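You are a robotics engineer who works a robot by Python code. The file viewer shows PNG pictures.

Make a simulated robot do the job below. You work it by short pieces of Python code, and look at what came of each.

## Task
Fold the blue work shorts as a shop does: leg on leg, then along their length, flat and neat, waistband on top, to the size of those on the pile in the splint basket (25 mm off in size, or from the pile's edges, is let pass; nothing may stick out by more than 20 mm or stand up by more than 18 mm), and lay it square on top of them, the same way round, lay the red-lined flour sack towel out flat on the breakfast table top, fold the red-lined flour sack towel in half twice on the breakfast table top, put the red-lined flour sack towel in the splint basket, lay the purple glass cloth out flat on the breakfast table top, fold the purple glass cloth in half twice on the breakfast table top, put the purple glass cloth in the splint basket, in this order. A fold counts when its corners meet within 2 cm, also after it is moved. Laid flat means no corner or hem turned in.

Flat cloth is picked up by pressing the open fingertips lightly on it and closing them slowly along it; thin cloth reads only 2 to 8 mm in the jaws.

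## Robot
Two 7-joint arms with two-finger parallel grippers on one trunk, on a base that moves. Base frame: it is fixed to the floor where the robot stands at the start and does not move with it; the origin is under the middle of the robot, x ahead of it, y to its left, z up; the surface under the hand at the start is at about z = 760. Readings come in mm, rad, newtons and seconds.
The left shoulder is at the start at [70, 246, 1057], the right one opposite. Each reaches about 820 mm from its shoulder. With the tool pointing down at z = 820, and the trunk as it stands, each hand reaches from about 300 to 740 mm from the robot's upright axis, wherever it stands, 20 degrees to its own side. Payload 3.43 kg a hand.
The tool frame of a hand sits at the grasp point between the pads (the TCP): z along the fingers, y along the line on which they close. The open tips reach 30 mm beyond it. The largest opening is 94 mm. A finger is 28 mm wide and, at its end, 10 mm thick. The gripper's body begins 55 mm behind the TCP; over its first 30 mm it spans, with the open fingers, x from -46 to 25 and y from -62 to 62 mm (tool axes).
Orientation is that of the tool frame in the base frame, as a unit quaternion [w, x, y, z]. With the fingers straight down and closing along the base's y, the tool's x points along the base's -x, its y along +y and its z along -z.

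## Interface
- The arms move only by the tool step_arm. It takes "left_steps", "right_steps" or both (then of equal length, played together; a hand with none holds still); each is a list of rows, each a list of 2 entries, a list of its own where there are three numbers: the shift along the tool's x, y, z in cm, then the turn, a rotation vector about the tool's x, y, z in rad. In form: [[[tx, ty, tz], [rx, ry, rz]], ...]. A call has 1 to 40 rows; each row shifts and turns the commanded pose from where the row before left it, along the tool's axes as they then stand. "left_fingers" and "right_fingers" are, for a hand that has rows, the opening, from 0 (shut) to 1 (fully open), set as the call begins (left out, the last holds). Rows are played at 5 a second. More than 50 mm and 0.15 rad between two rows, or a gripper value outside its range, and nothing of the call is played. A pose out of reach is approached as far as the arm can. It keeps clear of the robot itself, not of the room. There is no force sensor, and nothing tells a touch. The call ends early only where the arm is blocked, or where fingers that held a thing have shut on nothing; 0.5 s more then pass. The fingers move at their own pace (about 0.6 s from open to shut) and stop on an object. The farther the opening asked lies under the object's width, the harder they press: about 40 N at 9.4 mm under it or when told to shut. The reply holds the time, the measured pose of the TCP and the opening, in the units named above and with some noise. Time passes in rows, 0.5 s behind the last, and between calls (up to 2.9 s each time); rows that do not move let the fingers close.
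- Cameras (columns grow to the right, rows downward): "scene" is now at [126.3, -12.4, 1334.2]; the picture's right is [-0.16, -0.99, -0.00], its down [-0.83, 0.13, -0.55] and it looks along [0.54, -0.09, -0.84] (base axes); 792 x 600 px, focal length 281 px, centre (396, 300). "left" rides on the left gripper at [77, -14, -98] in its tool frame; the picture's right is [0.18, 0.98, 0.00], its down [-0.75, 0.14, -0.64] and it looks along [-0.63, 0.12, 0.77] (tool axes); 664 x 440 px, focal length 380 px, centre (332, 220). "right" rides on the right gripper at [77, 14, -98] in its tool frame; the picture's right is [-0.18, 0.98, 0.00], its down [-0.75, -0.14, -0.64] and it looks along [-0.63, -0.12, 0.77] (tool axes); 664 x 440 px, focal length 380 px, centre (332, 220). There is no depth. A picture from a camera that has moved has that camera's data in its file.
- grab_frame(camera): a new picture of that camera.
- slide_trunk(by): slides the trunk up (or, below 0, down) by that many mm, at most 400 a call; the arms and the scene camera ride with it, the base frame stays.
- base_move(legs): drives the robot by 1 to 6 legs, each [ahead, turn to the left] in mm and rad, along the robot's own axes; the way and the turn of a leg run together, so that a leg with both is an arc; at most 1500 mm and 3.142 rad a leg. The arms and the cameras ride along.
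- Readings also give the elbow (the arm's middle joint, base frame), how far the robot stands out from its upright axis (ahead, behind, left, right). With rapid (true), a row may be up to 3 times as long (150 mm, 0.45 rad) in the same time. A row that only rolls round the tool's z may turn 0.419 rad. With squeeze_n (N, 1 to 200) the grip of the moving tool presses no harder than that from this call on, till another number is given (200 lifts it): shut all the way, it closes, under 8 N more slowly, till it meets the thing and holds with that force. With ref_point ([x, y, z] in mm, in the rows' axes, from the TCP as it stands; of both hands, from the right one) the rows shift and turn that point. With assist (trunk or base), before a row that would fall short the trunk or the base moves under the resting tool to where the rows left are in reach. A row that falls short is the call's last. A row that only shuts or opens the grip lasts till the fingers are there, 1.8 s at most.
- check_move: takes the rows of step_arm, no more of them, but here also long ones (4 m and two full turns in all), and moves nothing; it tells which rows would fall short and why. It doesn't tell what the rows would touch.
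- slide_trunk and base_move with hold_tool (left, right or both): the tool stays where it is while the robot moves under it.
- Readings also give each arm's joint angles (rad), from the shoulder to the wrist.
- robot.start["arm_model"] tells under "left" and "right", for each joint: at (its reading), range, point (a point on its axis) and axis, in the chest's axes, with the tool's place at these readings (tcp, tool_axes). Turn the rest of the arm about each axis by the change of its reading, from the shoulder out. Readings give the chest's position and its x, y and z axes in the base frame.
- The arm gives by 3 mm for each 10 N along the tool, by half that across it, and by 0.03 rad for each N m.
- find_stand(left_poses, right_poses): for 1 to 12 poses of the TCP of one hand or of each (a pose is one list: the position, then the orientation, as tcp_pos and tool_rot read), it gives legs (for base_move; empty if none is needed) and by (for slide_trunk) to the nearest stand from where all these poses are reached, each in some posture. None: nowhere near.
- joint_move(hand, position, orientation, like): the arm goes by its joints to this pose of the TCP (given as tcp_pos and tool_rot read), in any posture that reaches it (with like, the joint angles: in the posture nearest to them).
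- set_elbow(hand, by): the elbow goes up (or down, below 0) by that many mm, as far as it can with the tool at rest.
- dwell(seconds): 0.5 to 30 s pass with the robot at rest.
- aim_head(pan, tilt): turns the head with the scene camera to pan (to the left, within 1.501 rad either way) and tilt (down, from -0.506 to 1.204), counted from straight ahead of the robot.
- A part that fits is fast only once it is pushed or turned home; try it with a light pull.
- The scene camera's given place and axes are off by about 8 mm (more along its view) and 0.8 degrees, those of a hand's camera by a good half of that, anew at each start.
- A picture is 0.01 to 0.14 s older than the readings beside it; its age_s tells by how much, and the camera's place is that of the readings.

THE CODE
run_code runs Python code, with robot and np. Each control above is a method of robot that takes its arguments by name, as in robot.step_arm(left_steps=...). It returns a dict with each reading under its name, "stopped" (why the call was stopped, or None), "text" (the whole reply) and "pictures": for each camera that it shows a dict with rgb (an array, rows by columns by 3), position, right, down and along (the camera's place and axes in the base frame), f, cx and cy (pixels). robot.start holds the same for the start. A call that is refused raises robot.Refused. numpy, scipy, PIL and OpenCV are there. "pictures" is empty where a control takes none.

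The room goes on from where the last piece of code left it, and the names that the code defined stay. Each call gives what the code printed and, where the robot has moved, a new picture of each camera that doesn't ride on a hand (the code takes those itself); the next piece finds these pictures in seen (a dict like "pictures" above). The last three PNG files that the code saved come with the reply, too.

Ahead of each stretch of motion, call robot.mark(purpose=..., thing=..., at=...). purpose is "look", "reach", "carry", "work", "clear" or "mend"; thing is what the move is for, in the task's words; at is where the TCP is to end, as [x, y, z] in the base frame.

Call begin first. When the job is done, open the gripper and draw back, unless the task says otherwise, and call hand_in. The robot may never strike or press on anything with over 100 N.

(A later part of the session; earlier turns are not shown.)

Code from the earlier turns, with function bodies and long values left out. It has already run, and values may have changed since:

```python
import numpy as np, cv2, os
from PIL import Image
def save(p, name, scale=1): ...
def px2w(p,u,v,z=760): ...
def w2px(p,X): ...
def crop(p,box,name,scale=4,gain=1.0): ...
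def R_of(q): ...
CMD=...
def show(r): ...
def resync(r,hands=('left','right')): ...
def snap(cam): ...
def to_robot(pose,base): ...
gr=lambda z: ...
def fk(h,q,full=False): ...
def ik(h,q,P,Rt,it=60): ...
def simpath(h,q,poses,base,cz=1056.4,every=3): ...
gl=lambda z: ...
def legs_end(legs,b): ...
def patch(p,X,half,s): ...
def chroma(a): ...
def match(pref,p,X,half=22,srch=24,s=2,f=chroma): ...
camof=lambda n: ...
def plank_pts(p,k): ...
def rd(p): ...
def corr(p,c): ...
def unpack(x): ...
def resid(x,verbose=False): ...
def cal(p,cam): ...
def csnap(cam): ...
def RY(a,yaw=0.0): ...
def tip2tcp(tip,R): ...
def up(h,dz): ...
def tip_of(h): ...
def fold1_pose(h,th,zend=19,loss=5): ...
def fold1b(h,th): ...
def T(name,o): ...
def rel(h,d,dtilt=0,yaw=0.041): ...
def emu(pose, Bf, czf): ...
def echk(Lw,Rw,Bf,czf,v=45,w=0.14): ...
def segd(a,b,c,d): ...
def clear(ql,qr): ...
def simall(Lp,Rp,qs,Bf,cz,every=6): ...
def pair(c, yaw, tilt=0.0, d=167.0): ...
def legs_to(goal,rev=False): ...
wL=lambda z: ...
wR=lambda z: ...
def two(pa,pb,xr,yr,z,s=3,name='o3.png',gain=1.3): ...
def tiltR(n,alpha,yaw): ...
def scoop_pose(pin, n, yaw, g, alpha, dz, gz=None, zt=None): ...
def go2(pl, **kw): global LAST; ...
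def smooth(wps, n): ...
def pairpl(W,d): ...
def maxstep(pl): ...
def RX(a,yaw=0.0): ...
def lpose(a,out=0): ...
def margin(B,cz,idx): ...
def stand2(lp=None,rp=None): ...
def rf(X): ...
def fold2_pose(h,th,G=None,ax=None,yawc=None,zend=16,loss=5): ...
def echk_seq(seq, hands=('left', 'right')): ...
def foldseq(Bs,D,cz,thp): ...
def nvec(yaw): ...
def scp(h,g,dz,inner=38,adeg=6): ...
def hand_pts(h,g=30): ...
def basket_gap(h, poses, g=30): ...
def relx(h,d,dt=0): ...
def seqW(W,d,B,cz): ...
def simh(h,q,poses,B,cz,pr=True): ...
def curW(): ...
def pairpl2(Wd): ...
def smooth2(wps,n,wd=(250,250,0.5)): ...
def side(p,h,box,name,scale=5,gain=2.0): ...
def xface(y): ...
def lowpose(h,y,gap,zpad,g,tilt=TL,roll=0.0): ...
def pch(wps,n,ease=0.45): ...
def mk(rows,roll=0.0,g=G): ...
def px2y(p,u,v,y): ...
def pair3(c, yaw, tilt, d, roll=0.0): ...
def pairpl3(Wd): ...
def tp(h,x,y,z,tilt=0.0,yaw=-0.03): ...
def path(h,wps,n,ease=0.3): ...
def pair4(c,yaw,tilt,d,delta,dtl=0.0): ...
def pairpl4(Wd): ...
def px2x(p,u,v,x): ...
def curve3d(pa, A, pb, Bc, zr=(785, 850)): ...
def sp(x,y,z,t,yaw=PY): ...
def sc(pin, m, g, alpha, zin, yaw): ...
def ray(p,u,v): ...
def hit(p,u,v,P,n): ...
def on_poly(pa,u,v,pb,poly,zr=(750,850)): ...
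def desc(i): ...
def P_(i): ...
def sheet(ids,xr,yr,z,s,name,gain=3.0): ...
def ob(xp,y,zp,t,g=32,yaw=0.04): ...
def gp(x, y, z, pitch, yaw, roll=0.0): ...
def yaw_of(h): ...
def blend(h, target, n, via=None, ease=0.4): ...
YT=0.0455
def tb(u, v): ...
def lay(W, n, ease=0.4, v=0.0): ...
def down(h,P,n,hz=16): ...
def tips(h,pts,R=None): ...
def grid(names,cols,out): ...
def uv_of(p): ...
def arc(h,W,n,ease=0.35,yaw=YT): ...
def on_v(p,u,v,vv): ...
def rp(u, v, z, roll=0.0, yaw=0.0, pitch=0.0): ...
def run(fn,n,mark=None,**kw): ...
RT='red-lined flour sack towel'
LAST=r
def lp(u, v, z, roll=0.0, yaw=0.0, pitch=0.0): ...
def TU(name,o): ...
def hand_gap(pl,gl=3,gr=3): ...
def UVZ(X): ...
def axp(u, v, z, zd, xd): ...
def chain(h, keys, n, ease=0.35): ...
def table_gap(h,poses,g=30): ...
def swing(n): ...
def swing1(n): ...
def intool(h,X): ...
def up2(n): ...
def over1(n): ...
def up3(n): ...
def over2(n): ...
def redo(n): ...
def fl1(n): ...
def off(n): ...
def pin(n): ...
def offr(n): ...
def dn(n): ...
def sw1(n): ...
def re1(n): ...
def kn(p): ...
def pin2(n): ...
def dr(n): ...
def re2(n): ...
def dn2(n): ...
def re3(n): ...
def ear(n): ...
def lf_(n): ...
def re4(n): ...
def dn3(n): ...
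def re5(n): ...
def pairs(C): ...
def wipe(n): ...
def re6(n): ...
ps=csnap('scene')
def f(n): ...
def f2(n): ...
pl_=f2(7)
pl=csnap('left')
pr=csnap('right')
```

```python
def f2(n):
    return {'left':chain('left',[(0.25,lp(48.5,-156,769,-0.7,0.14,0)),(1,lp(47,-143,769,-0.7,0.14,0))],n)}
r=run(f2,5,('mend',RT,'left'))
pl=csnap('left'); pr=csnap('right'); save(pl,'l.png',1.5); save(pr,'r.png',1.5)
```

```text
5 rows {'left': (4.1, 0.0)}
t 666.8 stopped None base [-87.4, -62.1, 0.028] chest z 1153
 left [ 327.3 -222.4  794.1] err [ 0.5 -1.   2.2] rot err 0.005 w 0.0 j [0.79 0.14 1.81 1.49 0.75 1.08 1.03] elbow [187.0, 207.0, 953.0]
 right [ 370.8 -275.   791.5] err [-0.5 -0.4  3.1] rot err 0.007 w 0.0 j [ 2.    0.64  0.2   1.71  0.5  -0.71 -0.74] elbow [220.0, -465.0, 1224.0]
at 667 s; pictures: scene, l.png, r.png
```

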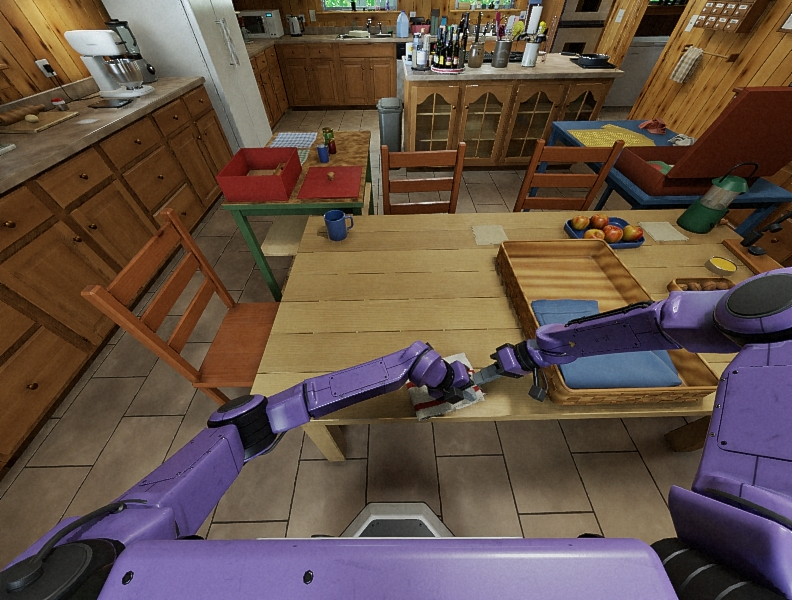

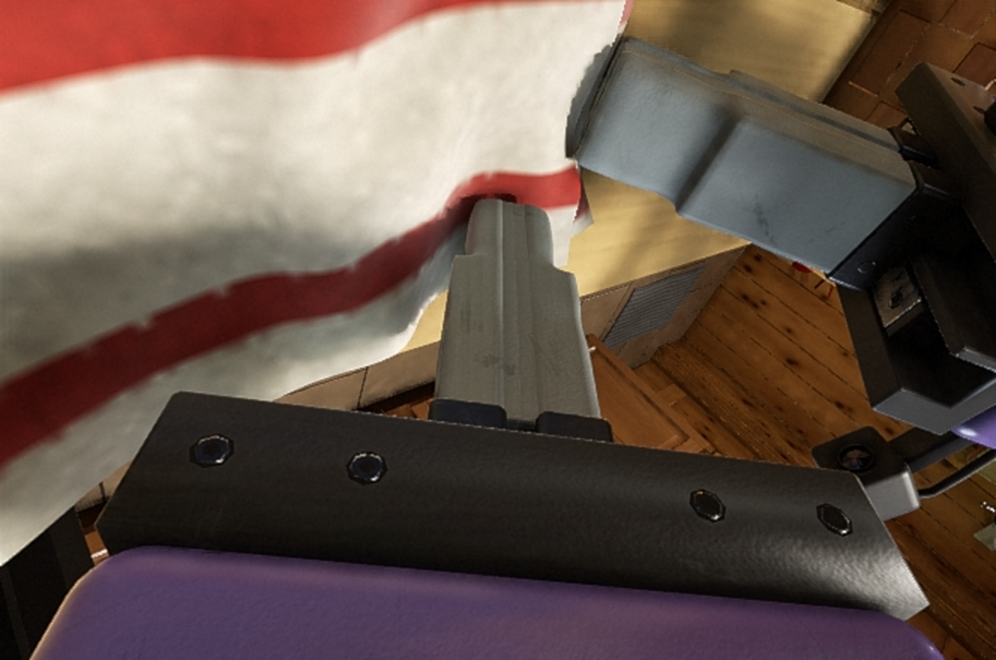

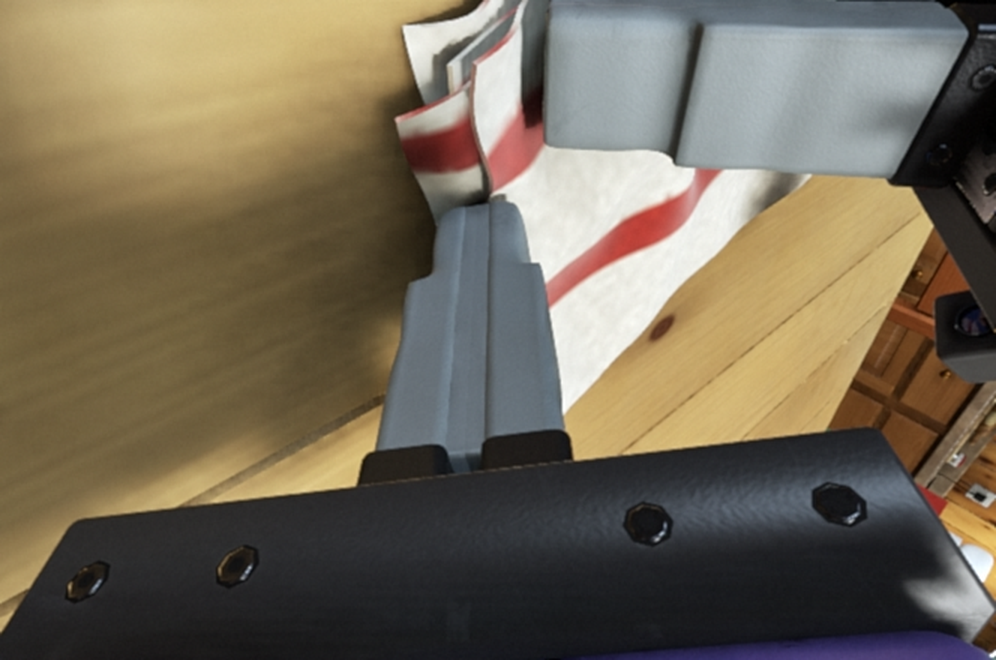

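```python
def f(n):
    return {'right':chain('right',[(0.5,rp(88,-162,777,0.70,0.16)),(1,rp(82,-168,790,0.68,0.14))],n),
            'left':chain('left',[(0.35,lp(47,-141,782,-0.7,0.14,0)),(1,lp(56,-112,798,-0.68,0.14,0))],n)}
pl_=f(5); print(hand_gap(pl_,0,0))
r=run(f,5,('clear',RT,'right'))
pl=csnap('left'); pr=csnap('right'); ps=csnap('scene'); save(pl,'l.png',1.5); save(pr,'r.png',1.5)
```

```text
[16. 19. 24. 35. 48.]
5 rows {'right': (6.8, 0.012), 'left': (12.8, 0.007)}
t 668.7 stopped None base [-87.4, -62.1, 0.028] chest z 1153
 left [ 334.9 -191.9  822.6] err [ 0.5 -1.4  1.3] rot err 0.004 w 0.0 j [0.84 0.24 1.83 1.61 0.78 1.16 1.03] elbow [195.0, 236.1, 967.0]
 right [ 364.5 -283.6  812.7] err [-0.2 -0.7 -0.6] rot err 0.006 w 0.0 j [ 2.11  0.65  0.13  1.79  0.48 -0.71 -0.7 ] elbow [209.0, -468.0, 1248.0]
at 669 s; pictures: scene, l.png, r.png
```

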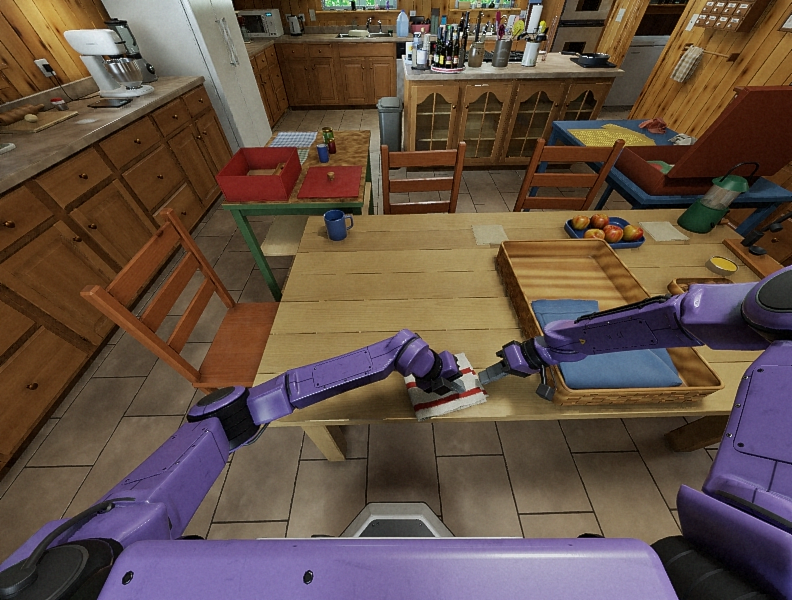

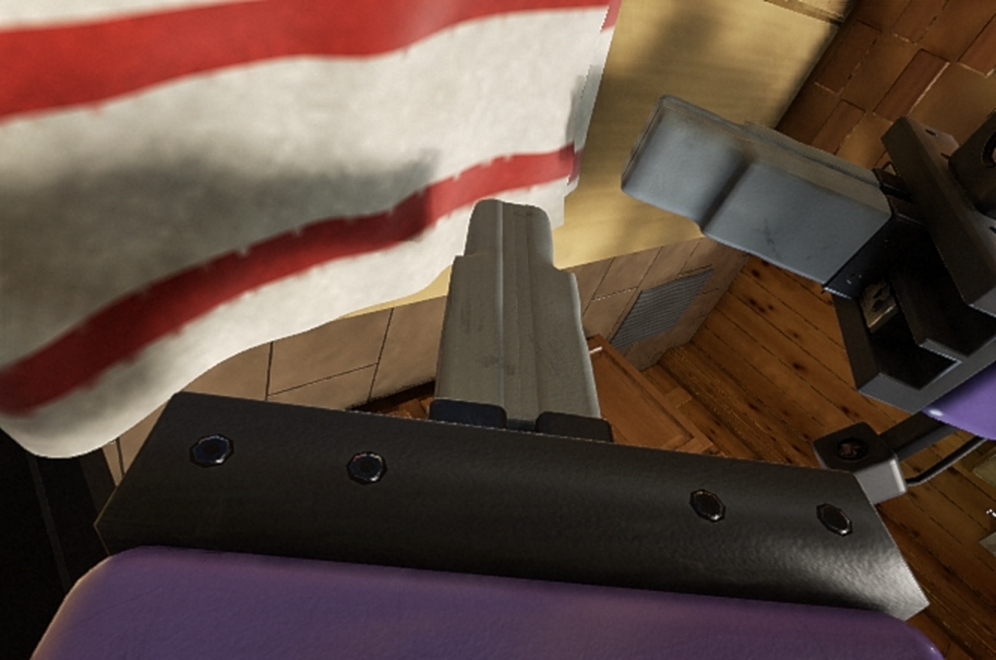

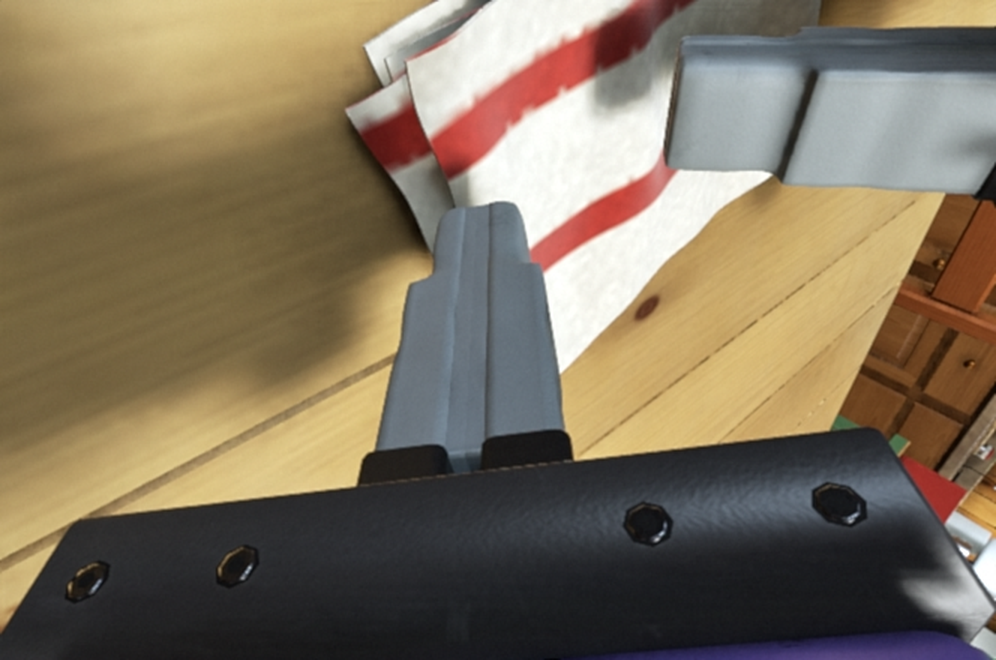

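```python
def avg(cam,k=4):
    P=[csnap(cam) for _ in range(k)]; p=dict(P[-1]); p['rgb']=np.mean([np.asarray(q['rgb']).astype(float) for q in P],0); return p
pl=avg('left'); pr=avg('right'); ps=avg('scene',6)
crop(pl,(350,70,420,170),'a.png',10); crop(pr,(215,0,325,100),'b.png',10); crop(ps,(390,340,510,430),'c.png',9)
```

```text
at 669 s; pictures: a.png, b.png, c.png
```

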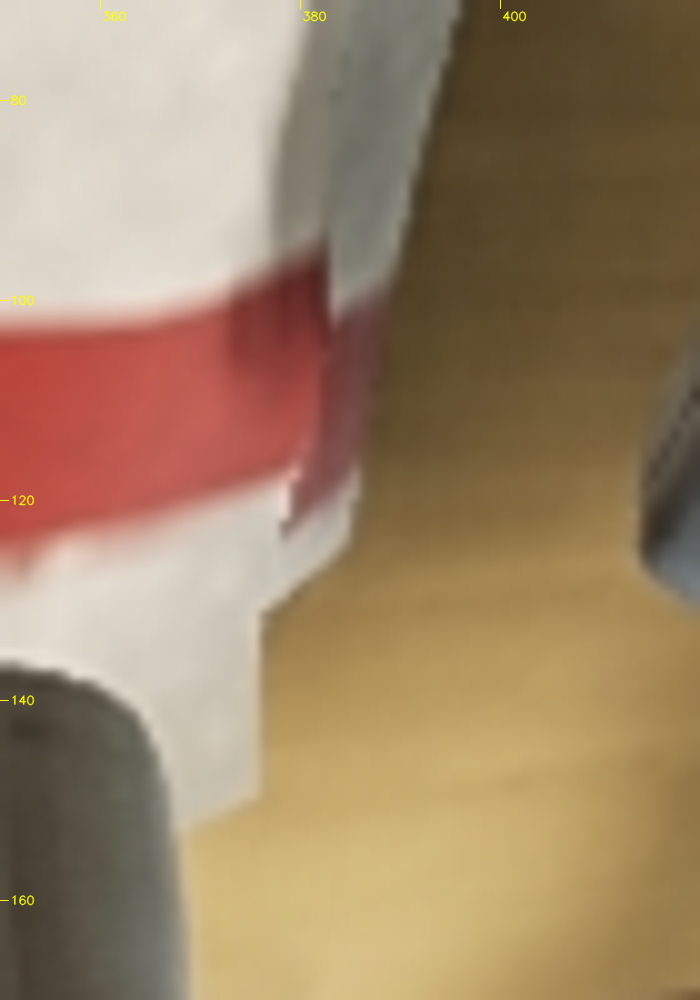

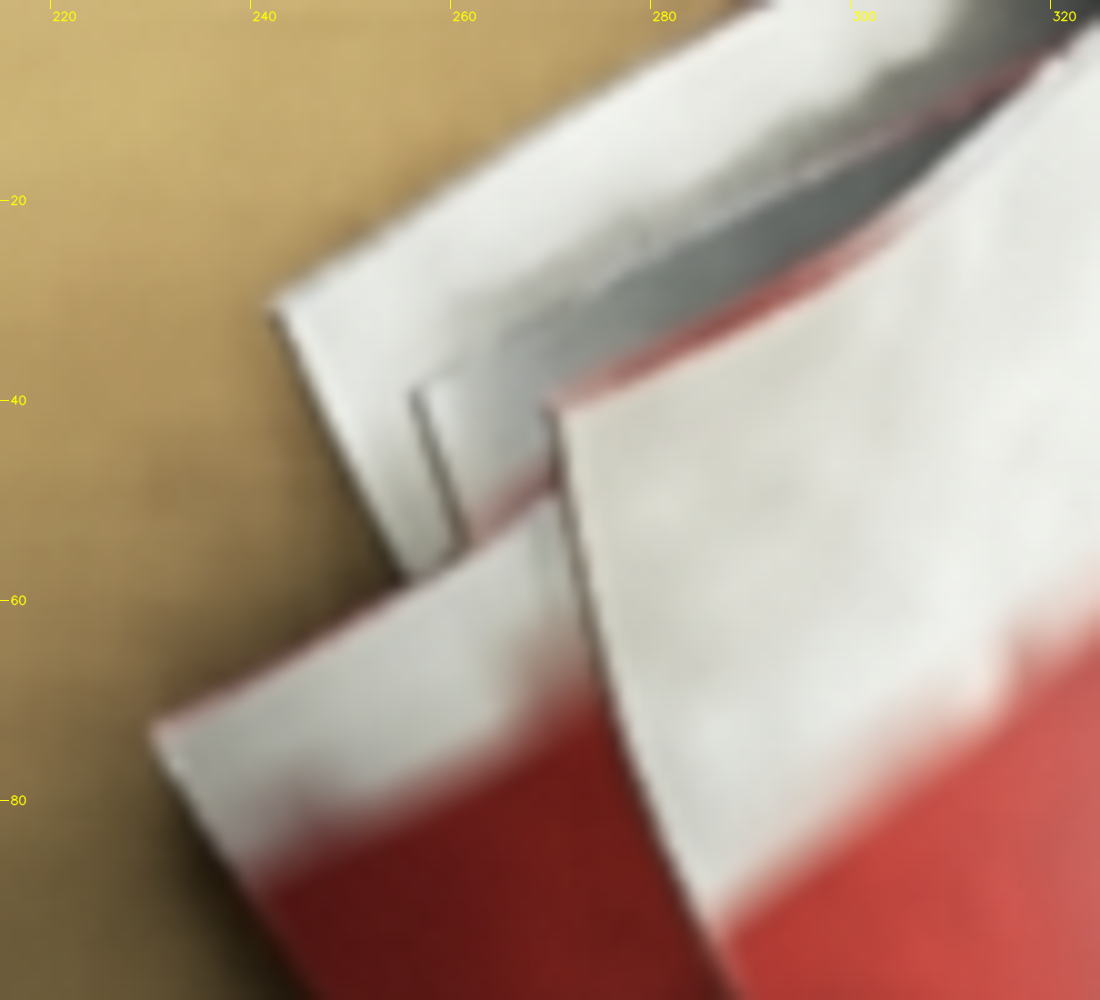

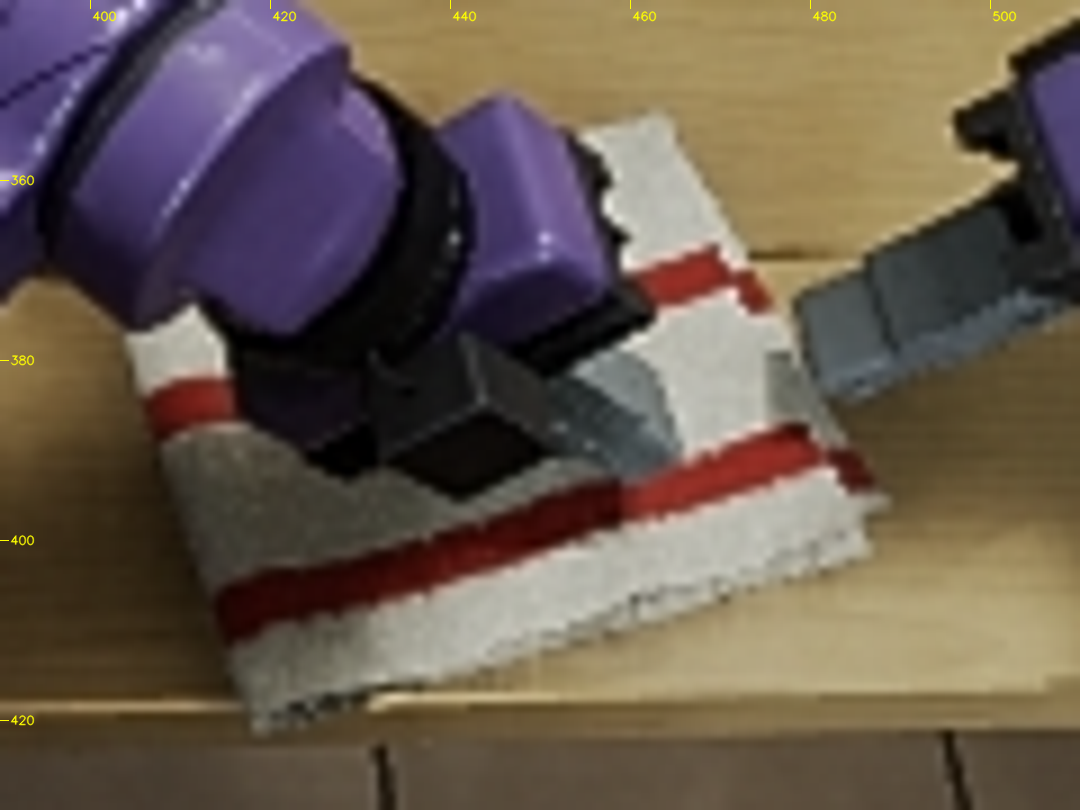

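```python
C={}
C['T']=TU('T',[(pl,385,124.5),(pr,230,73)])
C['B']=TU('B',[(pl,376,149.8),(pr,270.5,40.5)])
C['Rb']=px2w(pr,242,30,759.7); C['Rt']=px2w(pr,256.3,38.8,761.2)
pairs(C)
print(w2px(ps,C['Rb'])[0],w2px(ps,C['B'])[0],w2px(ps,C['T'])[0])
for nm,(a,b,z) in dict(foldnear=(418.5,421.5,762),foldmid=(404,378,765),ribend=(463.5,352.5,770),nearmid=(452,411.5,761),Rb=(486.5,401.5,760)).items():
    print(nm,np.round(uv_of(px2w(ps,a,b,z)),1))
```

```text
T [  49.2 -186.2  762.3] [0.3 0.3]
B [  39.5 -174.3  772.1] [0.2 0.2]
T [  49.2 -186.2  762.3]
B [  39.5 -174.3  772.1]
Rb [  37.8 -177.7  759.7]
Rt [  41.1 -173.6  761.2]
{'T-B': 18.3, 'T-Rb': 14.5, 'T-Rt': 15.0, 'B-Rb': 13.0, 'B-Rt': 11.1, 'Rb-Rt': 5.5}
[486.39576745 401.1678381 ] [486.03879123 398.55908376] [488.98645962 396.21676506]
foldnear [-8.5 -4.3]
foldmid [101.7  26.3]
ribend [ 171.7 -142.2]
nearmid [ 13.7 -87.7]
Rb [  36.8 -177.6]
at 669 s; pictures: none, as the robot has not moved
```

```python
print({k:v for k,v in LAST.items() if k not in('pictures','text')})
def sw(h,u,v,z,tilt,yaw=0.0): return tp(h,*tb(u,v),z,tilt,YT+yaw)
for bx,by,bh in ((-87,-62,0.028),(-150,-100,0.028),(-220,-150,0.03),(-290,-190,0.045)):
  for cz in (1152,1060):
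    for tl in (-1.0,-1.15):
        seq=[({'left':sw('left',30,20,880,-0.5),'right':sw('right',30,-170,880,-0.5)},(bx,by,bh),cz),
             ({'left':sw('left',-45,-15,790,tl),'right':sw('right',-45,-158,790,tl)},(bx,by,bh),cz),
             ({'left':sw('left',-4,-15,763,tl),'right':sw('right',-4,-158,763,tl)},(bx,by,bh),cz)]
        print(bx,cz,tl,echk_seq(seq)[:330].replace('\n',' '))
```

```text
{'stopped': None, 'time': 668.7, 'left_tcp_pos': [334.9, -191.9, 822.6], 'left_tool_rot': [0.335, 0.938, 0.087, -0.015], 'left_gripper_width': 0.0, 'left_joint angles': [0.845, 0.236, 1.831, 1.609, 0.777, 1.159, 1.035], 'left_elbow': [195.0, 236.1, 967.0], 'right_tcp_pos': [364.5, -283.6, 812.7], 'right_tool_rot': [0.014, -0.088, 0.938, 0.335], 'right_gripper_width': 0.0, 'right_joint angles': [2.112, 0.646, 0.129, 1.787, 0.485, -0.707, -0.695], 'right_elbow': [209.0, -468.0, 1248.0], "left joints allow a turn about the tool's z of": [4.363, -2.443], "right joints allow a turn about the tool's z of": [4.014, -3.142], 'trunk travel left (down, up)': [-733.0, 107.0], 'robot x, y, heading': [-87.4, -62.1, 0.028], 'stands out': [520.0, 270.0, 350.0, 490.0], 'chest position': [-87.3, -58.3, 1152.6], 'chest axes': [[0.9996, 0.0276, -0.0003], [-0.0276, 0.9996, 0.0003], [0.0003, -0.0003, 1.0]], 'head pan, tilt': [0.002, 0.852]}
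-87 1152 -1.0 left hand would fall short: row 2 (row 2: the arm would meet the robot's body; short by 39.0 mm and 0.14 rad; another posture of the arm reaches the last pose; with assist the robot looks for a place from which the rows are in reach) right hand would fall short: row 1, 2, 3 (row 1: joint 4 at its end (1 is at the shoulder); shor
-87 1152 -1.15 left hand would fall short: row 2 (row 2: the arm would meet the robot's body; short by 53.0 mm and 0.244 rad; another posture of the arm reaches the last pose; with assist the robot looks for a place from which the rows are in reach) right hand would fall short: row 1, 2, 3 (row 1: joint 4 at its end (1 is at the shoulder); sho
-87 1060 -1.0 left hand would fall short: row 2, 3 (row 2: the arm would meet the robot's body; short by 44.0 mm and 0.157 rad; the last pose is in reach with the trunk moved by 50.0 mm; with assist the robot looks for a place from which the rows are in reach) right hand would fall short: row 1, 2, 3 (row 1: joint 1, 4 at its end (1 is at the
-87 1060 -1.15 left hand would fall short: row 2, 3 (row 2: the arm would meet the robot's body; short by 56.0 mm and 0.244 rad; another posture of the arm reaches the last pose; with assist the robot looks for a place from which the rows are in reach) right hand would fall short: row 1, 2, 3 (row 1: joint 1, 4 at its end (1 is at the shoulder
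-150 1152 -1.0 every row is in reach
-150 1152 -1.15 every row is in reach
-150 1060 -1.0 right hand would fall short: row 2, 3 (row 2: joint 4 at its end (1 is at the shoulder); short by 104.0 mm and 0.384 rad; another posture of the arm reaches the last pose; with assist the robot looks for a place from which the rows are in reach)
-150 1060 -1.15 right hand would fall short: row 2, 3 (row 2: joint 4 at its end (1 is at the shoulder); short by 111.0 mm and 0.524 rad; another posture of the arm reaches the last pose; with assist the robot looks for a place from which the rows are in reach)
-220 1152 -1.0 every row is in reach
-220 1152 -1.15 every row is in reach
-220 1060 -1.0 every row is in reach
-220 1060 -1.15 every row is in reach
-290 1152 -1.0 every row is in reach
-290 1152 -1.15 every row is in reach
-290 1060 -1.0 every row is in reach
-290 1060 -1.15 every row is in reach
at 669 s; pictures: scene
```

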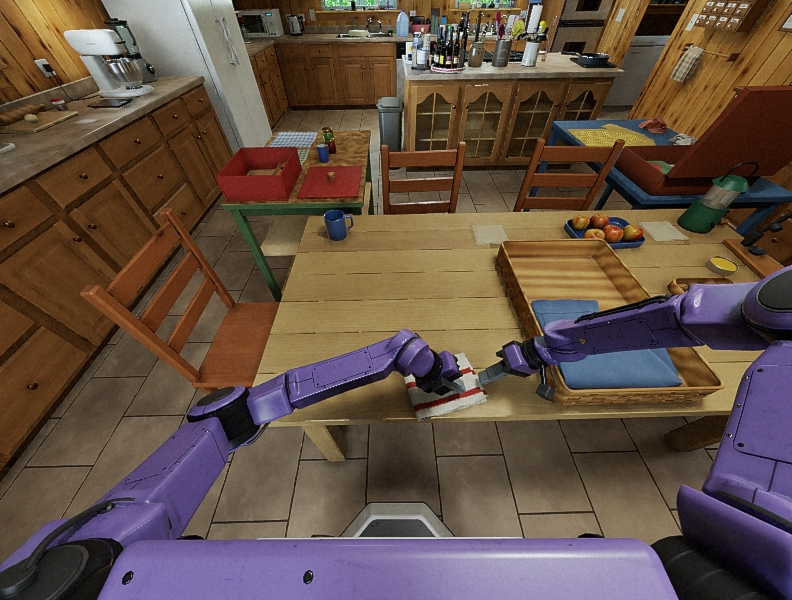

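```python
for a,b in ((490,168),(440,225),(415,228),(400,235),(395,250),(430,262),(470,298),(300,255),(100,300)):
    print((a,b),np.round(px2w(pl,a,b,0)))
crop(pl,(370,140,560,320),'a.png',5,2.0)
for bx,by,bh in ((-230,-66,0.028),(-270,-67,0.028)):
  for cz in (1152,):
    for tl in (-1.15,):
        seq=[({'left':sw('left',60,60,880,-0.5),'right':sw('right',117,-131,800,0,0.26)},(bx,by,bh),cz),
             ({'left':sw('left',60,60,880,-0.5),'right':sw('right',117,-131,762,0,0.26)},(bx,by,bh),cz),
             ({'left':sw('left',30,20,880,-0.5),'right':sw('right',57,-150,762,0,0.0)},(bx,by,bh),cz),
             ({'left':sw('left',-45,-15,790,tl),'right':sw('right',-45,-158,790,tl)},(bx,by,bh),cz),
             ({'left':sw('left',-4,-15,763,tl),'right':sw('right',-4,-158,763,tl)},(bx,by,bh),cz),
             ({'left':sw('left',60,-15,1030,-0.4),'right':sw('right',60,-158,1030,-0.4)},(bx,by,bh),cz)]
        print(bx,cz,tl,echk_seq(seq)[:500].replace('\n',' '))
```

```text
(490, 168) [ -551. -2942.     0.]
(440, 225) [-1095. -2762.     0.]
(415, 228) [-1016. -2348.     0.]
(400, 235) [-1039. -2187.     0.]
(395, 250) [-1215. -2259.     0.]
(430, 262) [-1690. -3157.     0.]
(470, 298) [-4179. -6865.     0.]
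(300, 255) [ -905. -1243.    -0.]
(100, 300) [-805. -341.    0.]
-230 1152 -1.15 every row is in reach
-270 1152 -1.15 every row is in reach
at 669 s; pictures: scene, a.png
```

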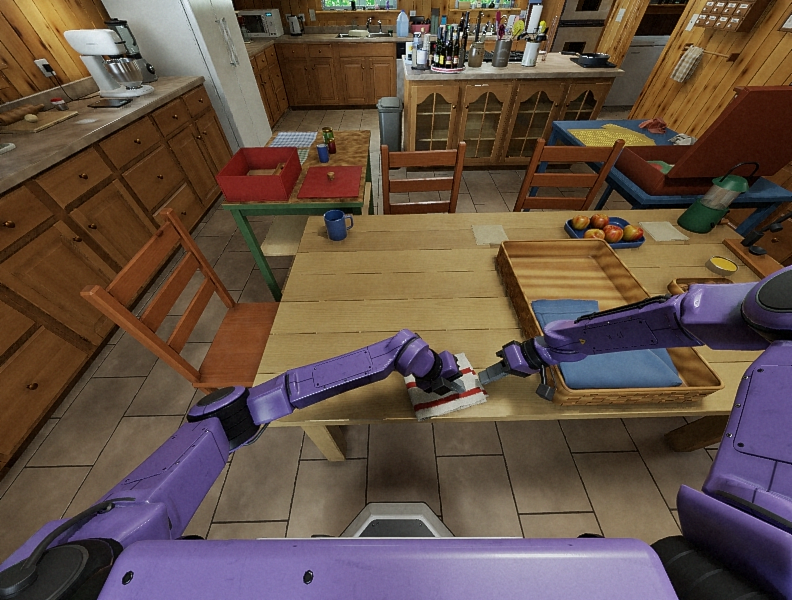

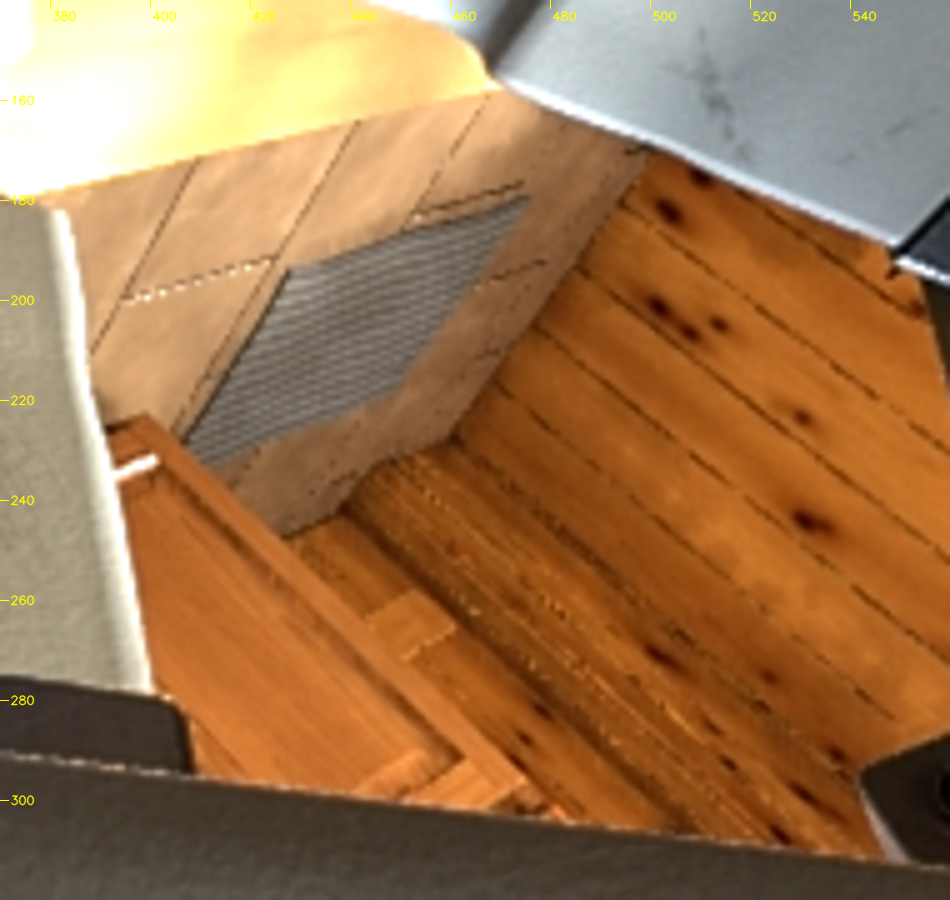

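```python
robot.mark(purpose='reach',thing=RT,at=[205.,-288.,813.])
r=robot.base_move(legs=[[-160.0,0.0]]); LAST=r; resync(r); show(r)
ps=avg('scene',6); crop(ps,(370,260,510,370),'c.png',8)
pl=csnap('left'); pr=csnap('right'); save(pl,'l.png',1.2); save(pr,'r.png',1.2)
```

```text
t 670.3 stopped None base [-247.0, -61.0, 0.028] chest z 1152
 left [ 179.3 -194.4  821.1] err [0. 0. 0.] rot err 0.000 w 0.0 j [0.84 0.24 1.83 1.61 0.78 1.16 1.03] elbow [35.0, 232.0, 967.0]
 right [ 209.3 -286.   811.5] err [0. 0. 0.] rot err 0.000 w 0.0 j [ 2.11  0.65  0.13  1.78  0.48 -0.71 -0.7 ] elbow [53.0, -471.0, 1248.0]
at 670 s; pictures: scene, c.png, l.png, r.png
```

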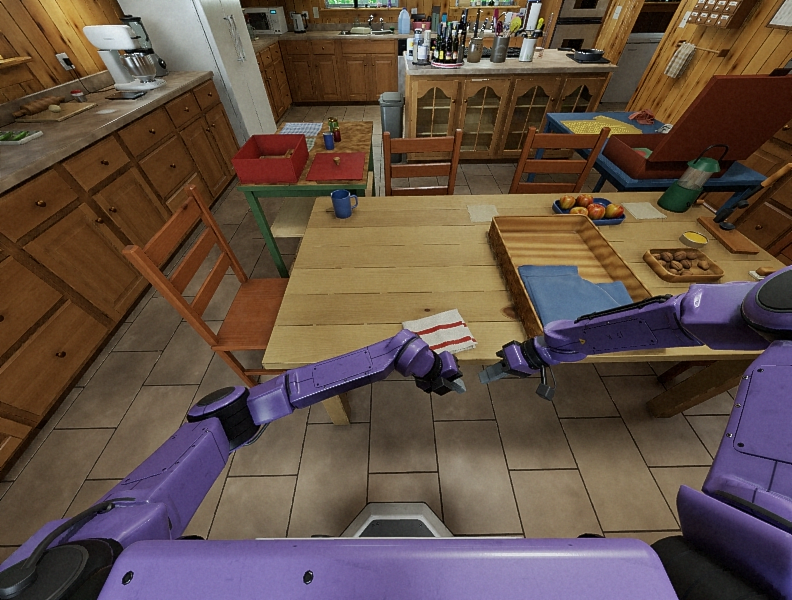

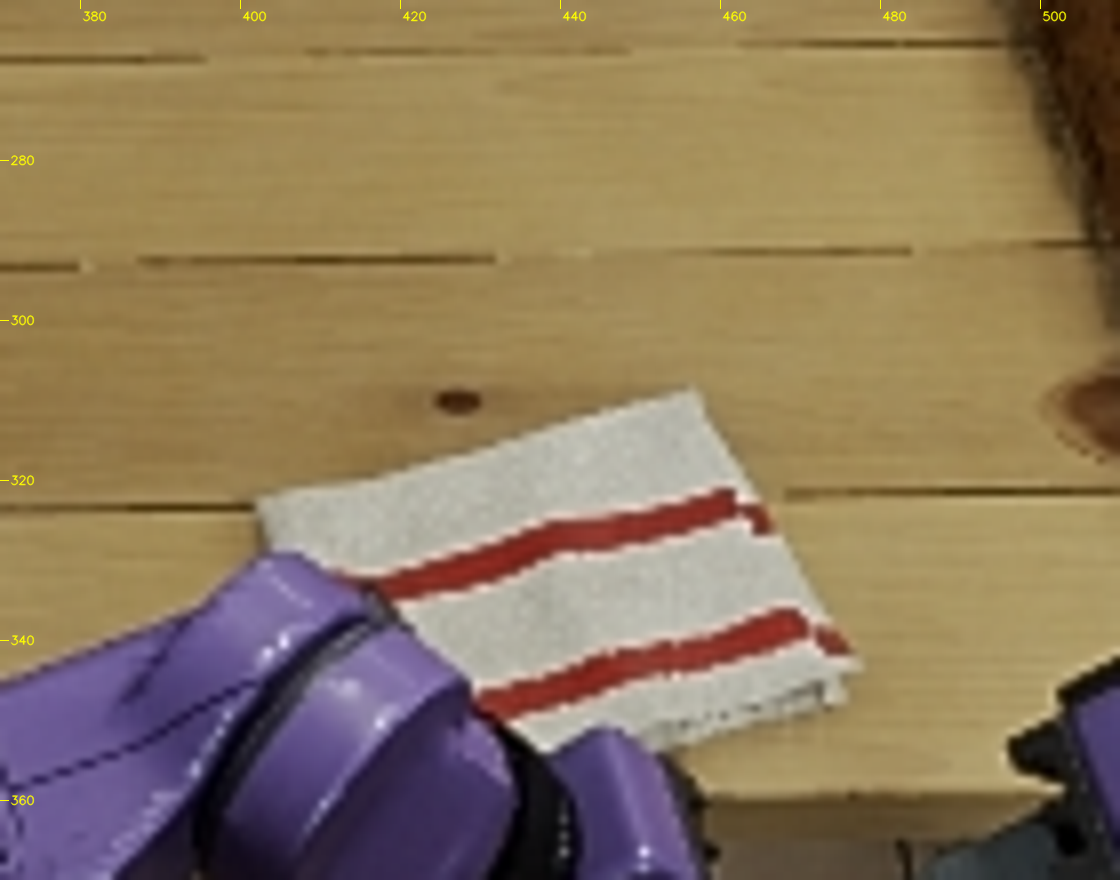

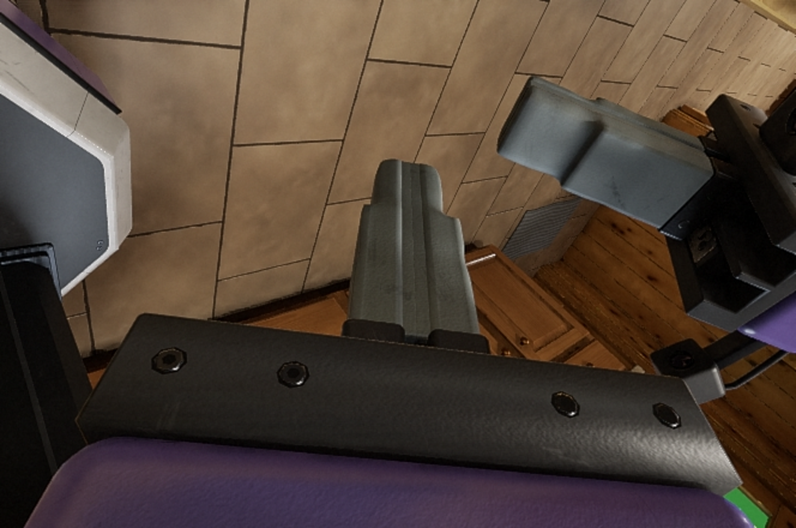

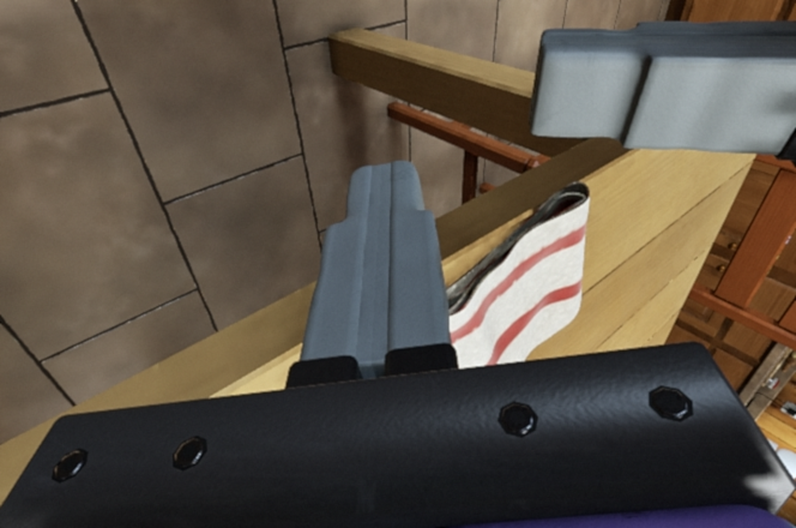

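```python
def f(n):
    return {'right':blend('right',sw('right',116.6,-127.8,800,0,0.26),n,via=[(0.45,*tb(0,-165),822)]),
            'left':blend('left',sw('left',-55,10,815,-0.95),n,via=[(0.5,*tb(-90,-35),815)])}
pl_=f(14); print(hand_gap(pl_,40,68),table_gap('left',pl_['left'],40),table_gap('right',pl_['right'],68),basket_gap('right',pl_['right'],68),maxstep(pl_))
if hand_gap(pl_,40,68).min()>14:
    r=run(f,14,('reach',RT,'right'),lf=0.45,rf=0.72)
pl=avg('left',2); pr=avg('right',2); save(pl,'l.png',1.5); save(pr,'r.png',1.5)
```

```text
[ 18.  30.  42.  56.  72.  87. 100. 113. 125. 134. 138. 136. 135. 135.] 77.1 32.6 (np.float64(60.5), np.float64(767.3)) {'right': (np.float64(18.2), np.float64(0.156)), 'left': (np.float64(11.3), np.float64(0.13))}
15 rows {'right': (16.9, 0.146), 'left': (10.6, 0.122)}
t 673.8 stopped None base [-247.2, -61.0, 0.027] chest z 1152
 left [191.8 -93.3 834. ] err [-2.7  0.3  1.5] rot err 0.007 w 42.5 j [ 0.53  0.22  1.78  1.88 -0.99  1.93  2.31] elbow [-32.0, 226.0, 907.0]
 right [ 394.  -222.   832.2] err [-2.5  0.4  2.2] rot err 0.007 w 67.7 j [ 1.83  0.03  0.3   0.95 -0.08 -1.09 -1.27] elbow [118.0, -298.0, 1200.0]
at 674 s; pictures: scene, l.png, r.png
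```

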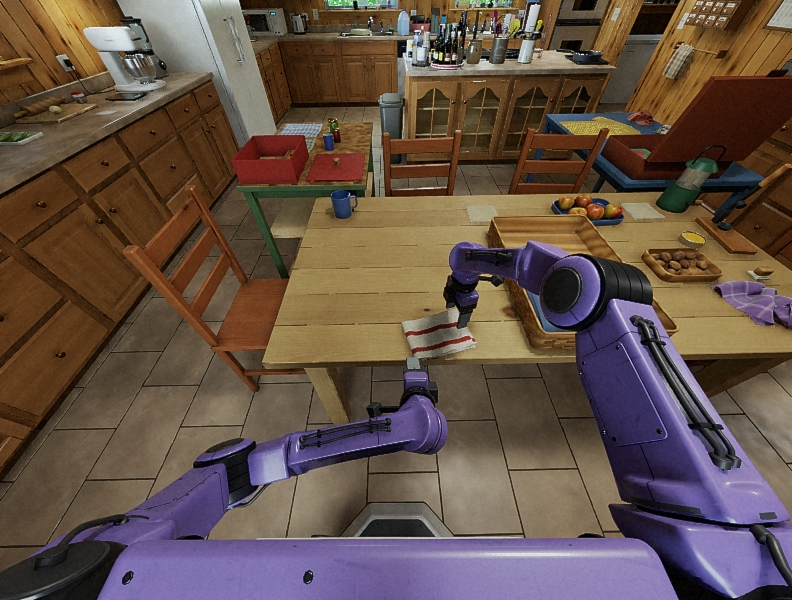

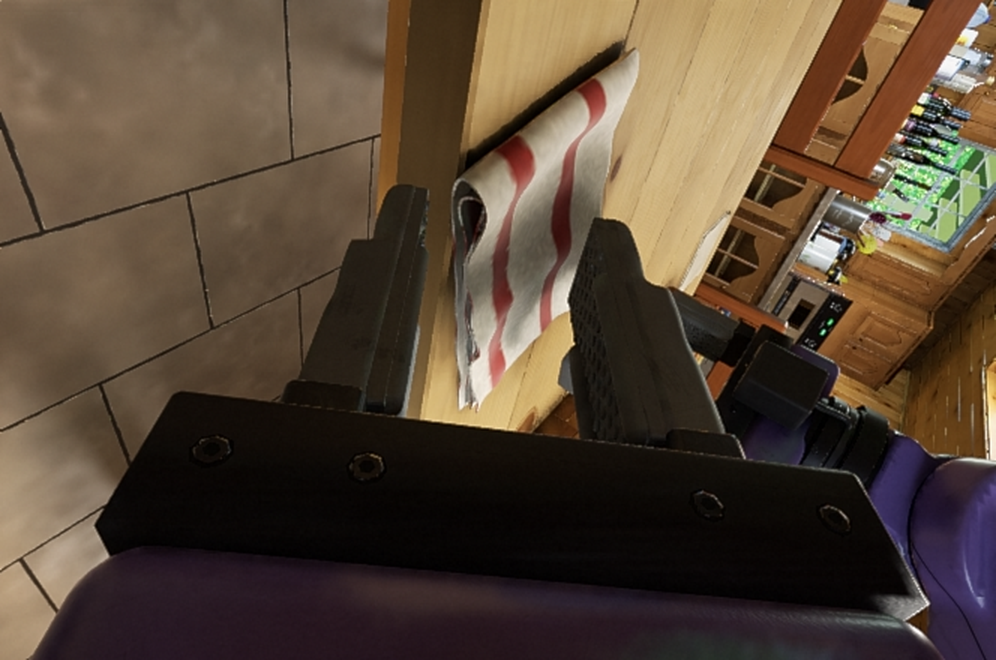

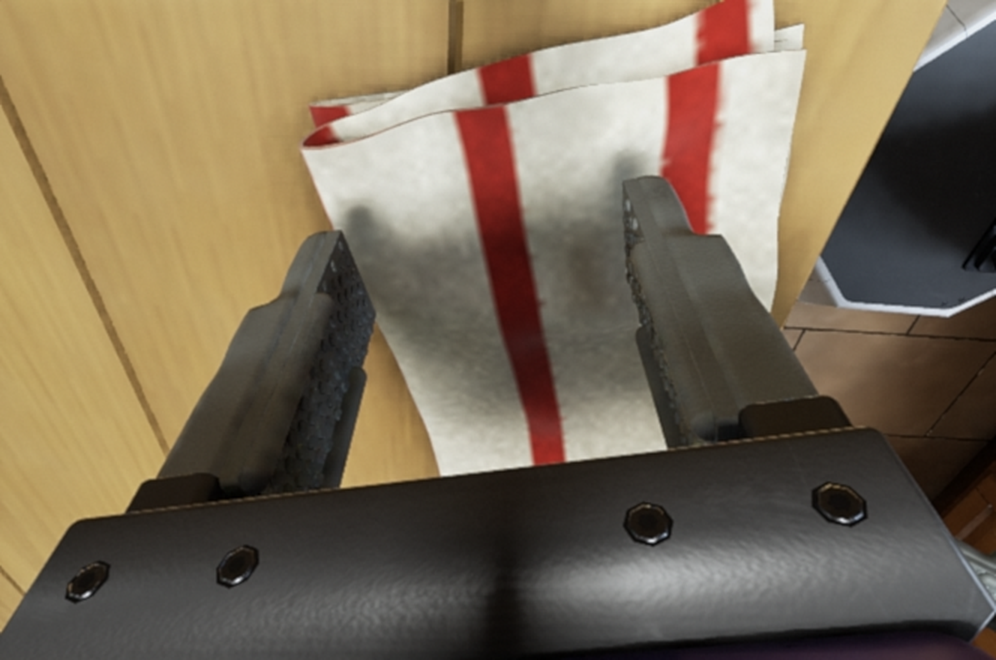

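```python
def foot(p,h,pose,g,im=None,sc_=1.5,col=(0,255,0)):
    if im is None: im=cv2.resize(np.asarray(p['rgb']).astype(np.uint8),None,fx=sc_,fy=sc_,interpolation=cv2.INTER_CUBIC)
    for s in (-1,1):
        Q=np.array([(x,s*y,30) for x,y in ((-14,g/2),(14,g/2),(14,g/2+9),(-14,g/2+9))],float)
        q=w2px(p,pose[0]+pose[1].apply(Q))[0]*sc_
        cv2.polylines(im,[np.round(q).astype(np.int32)],True,col,1,cv2.LINE_AA)
    return im
Image.fromarray(foot(pr,'right',sw('right',114.1,-127.4,764,0,0.26),68)).save('a.png')
for nm,(a,b,z) in dict(upper_rib=(201,98,772),upper_rib2=(201,98,778),lower_rib=(206.5,68.5,762),B=(537,33,772),Rb=(536,16,760)).items():
    print(nm,np.round(uv_of(px2w(pr,a,b,z)),1))
print(np.round(uv_of(px2w(ps,456.7,308.3,772)),1),np.round(uv_of(px2w(ps,456.7,308.3,778)),1))
X=TU('rib',[(pr,201,98),(ps,456.7,308.3)])
```

```text
upper_rib [ 167.6 -139.6]
upper_rib2 [ 165.7 -142.2]
lower_rib [ 166.8 -148.4]
B [  39.9 -174.6]
Rb [  36.7 -178.1]
[ 172.9 -142.3] [ 168.  -140.6]
rib [ 166.9 -141.2  777.6] [1.3 1.3]
at 674 s; pictures: a.png
```

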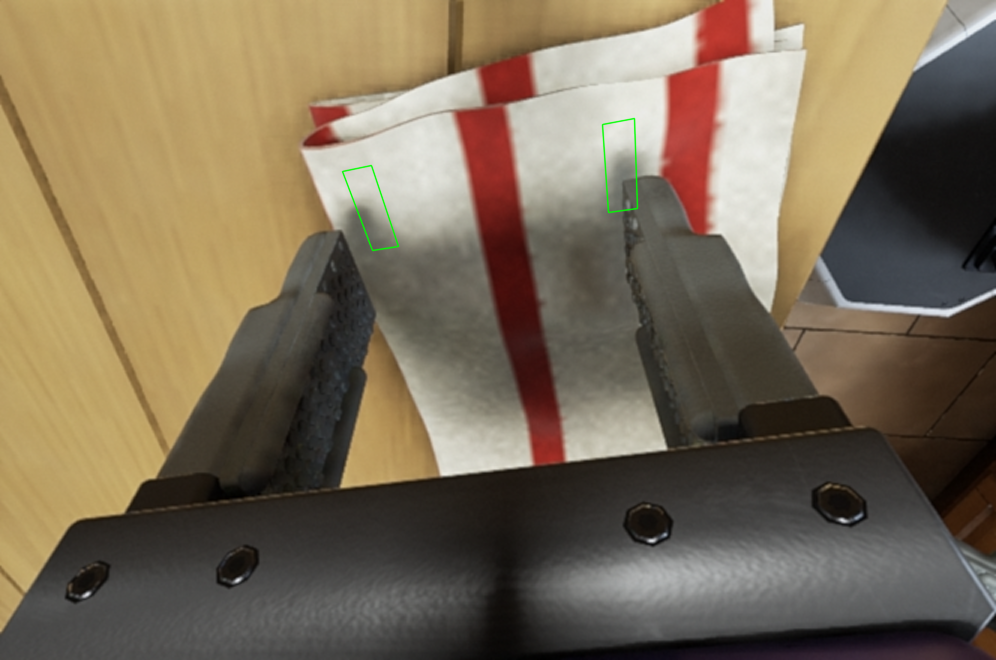

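```python
def f(n): return {'right':chain('right',[(0.55,sw('right',117.5,-128,773,0,0.26)),(1,sw('right',117.5,-128,760.5,0,0.26))],n)}
r=run(f,5,('work',RT,'right'))
pl=avg('left',2); pr=avg('right',2); save(pl,'l.png',1.5); save(pr,'r.png',1.5)
```

```text
5 rows {'right': (10.8, 0.0)}
t 675.3 stopped None base [-247.2, -61.0, 0.027] chest z 1152
 left [191.3 -93.3 834.1] err [-3.2  0.3  1.6] rot err 0.005 w 42.5 j [ 0.53  0.22  1.78  1.88 -0.99  1.93  2.3 ] elbow [-32.0, 226.0, 907.0]
 right [ 395.2 -222.2  794. ] err [-2.3  0.3  3.5] rot err 0.009 w 67.7 j [ 1.71  0.01  0.29  0.84 -0.09 -1.07 -1.29] elbow [122.0, -293.0, 1166.0]
at 675 s; pictures: scene, l.png, r.png
```

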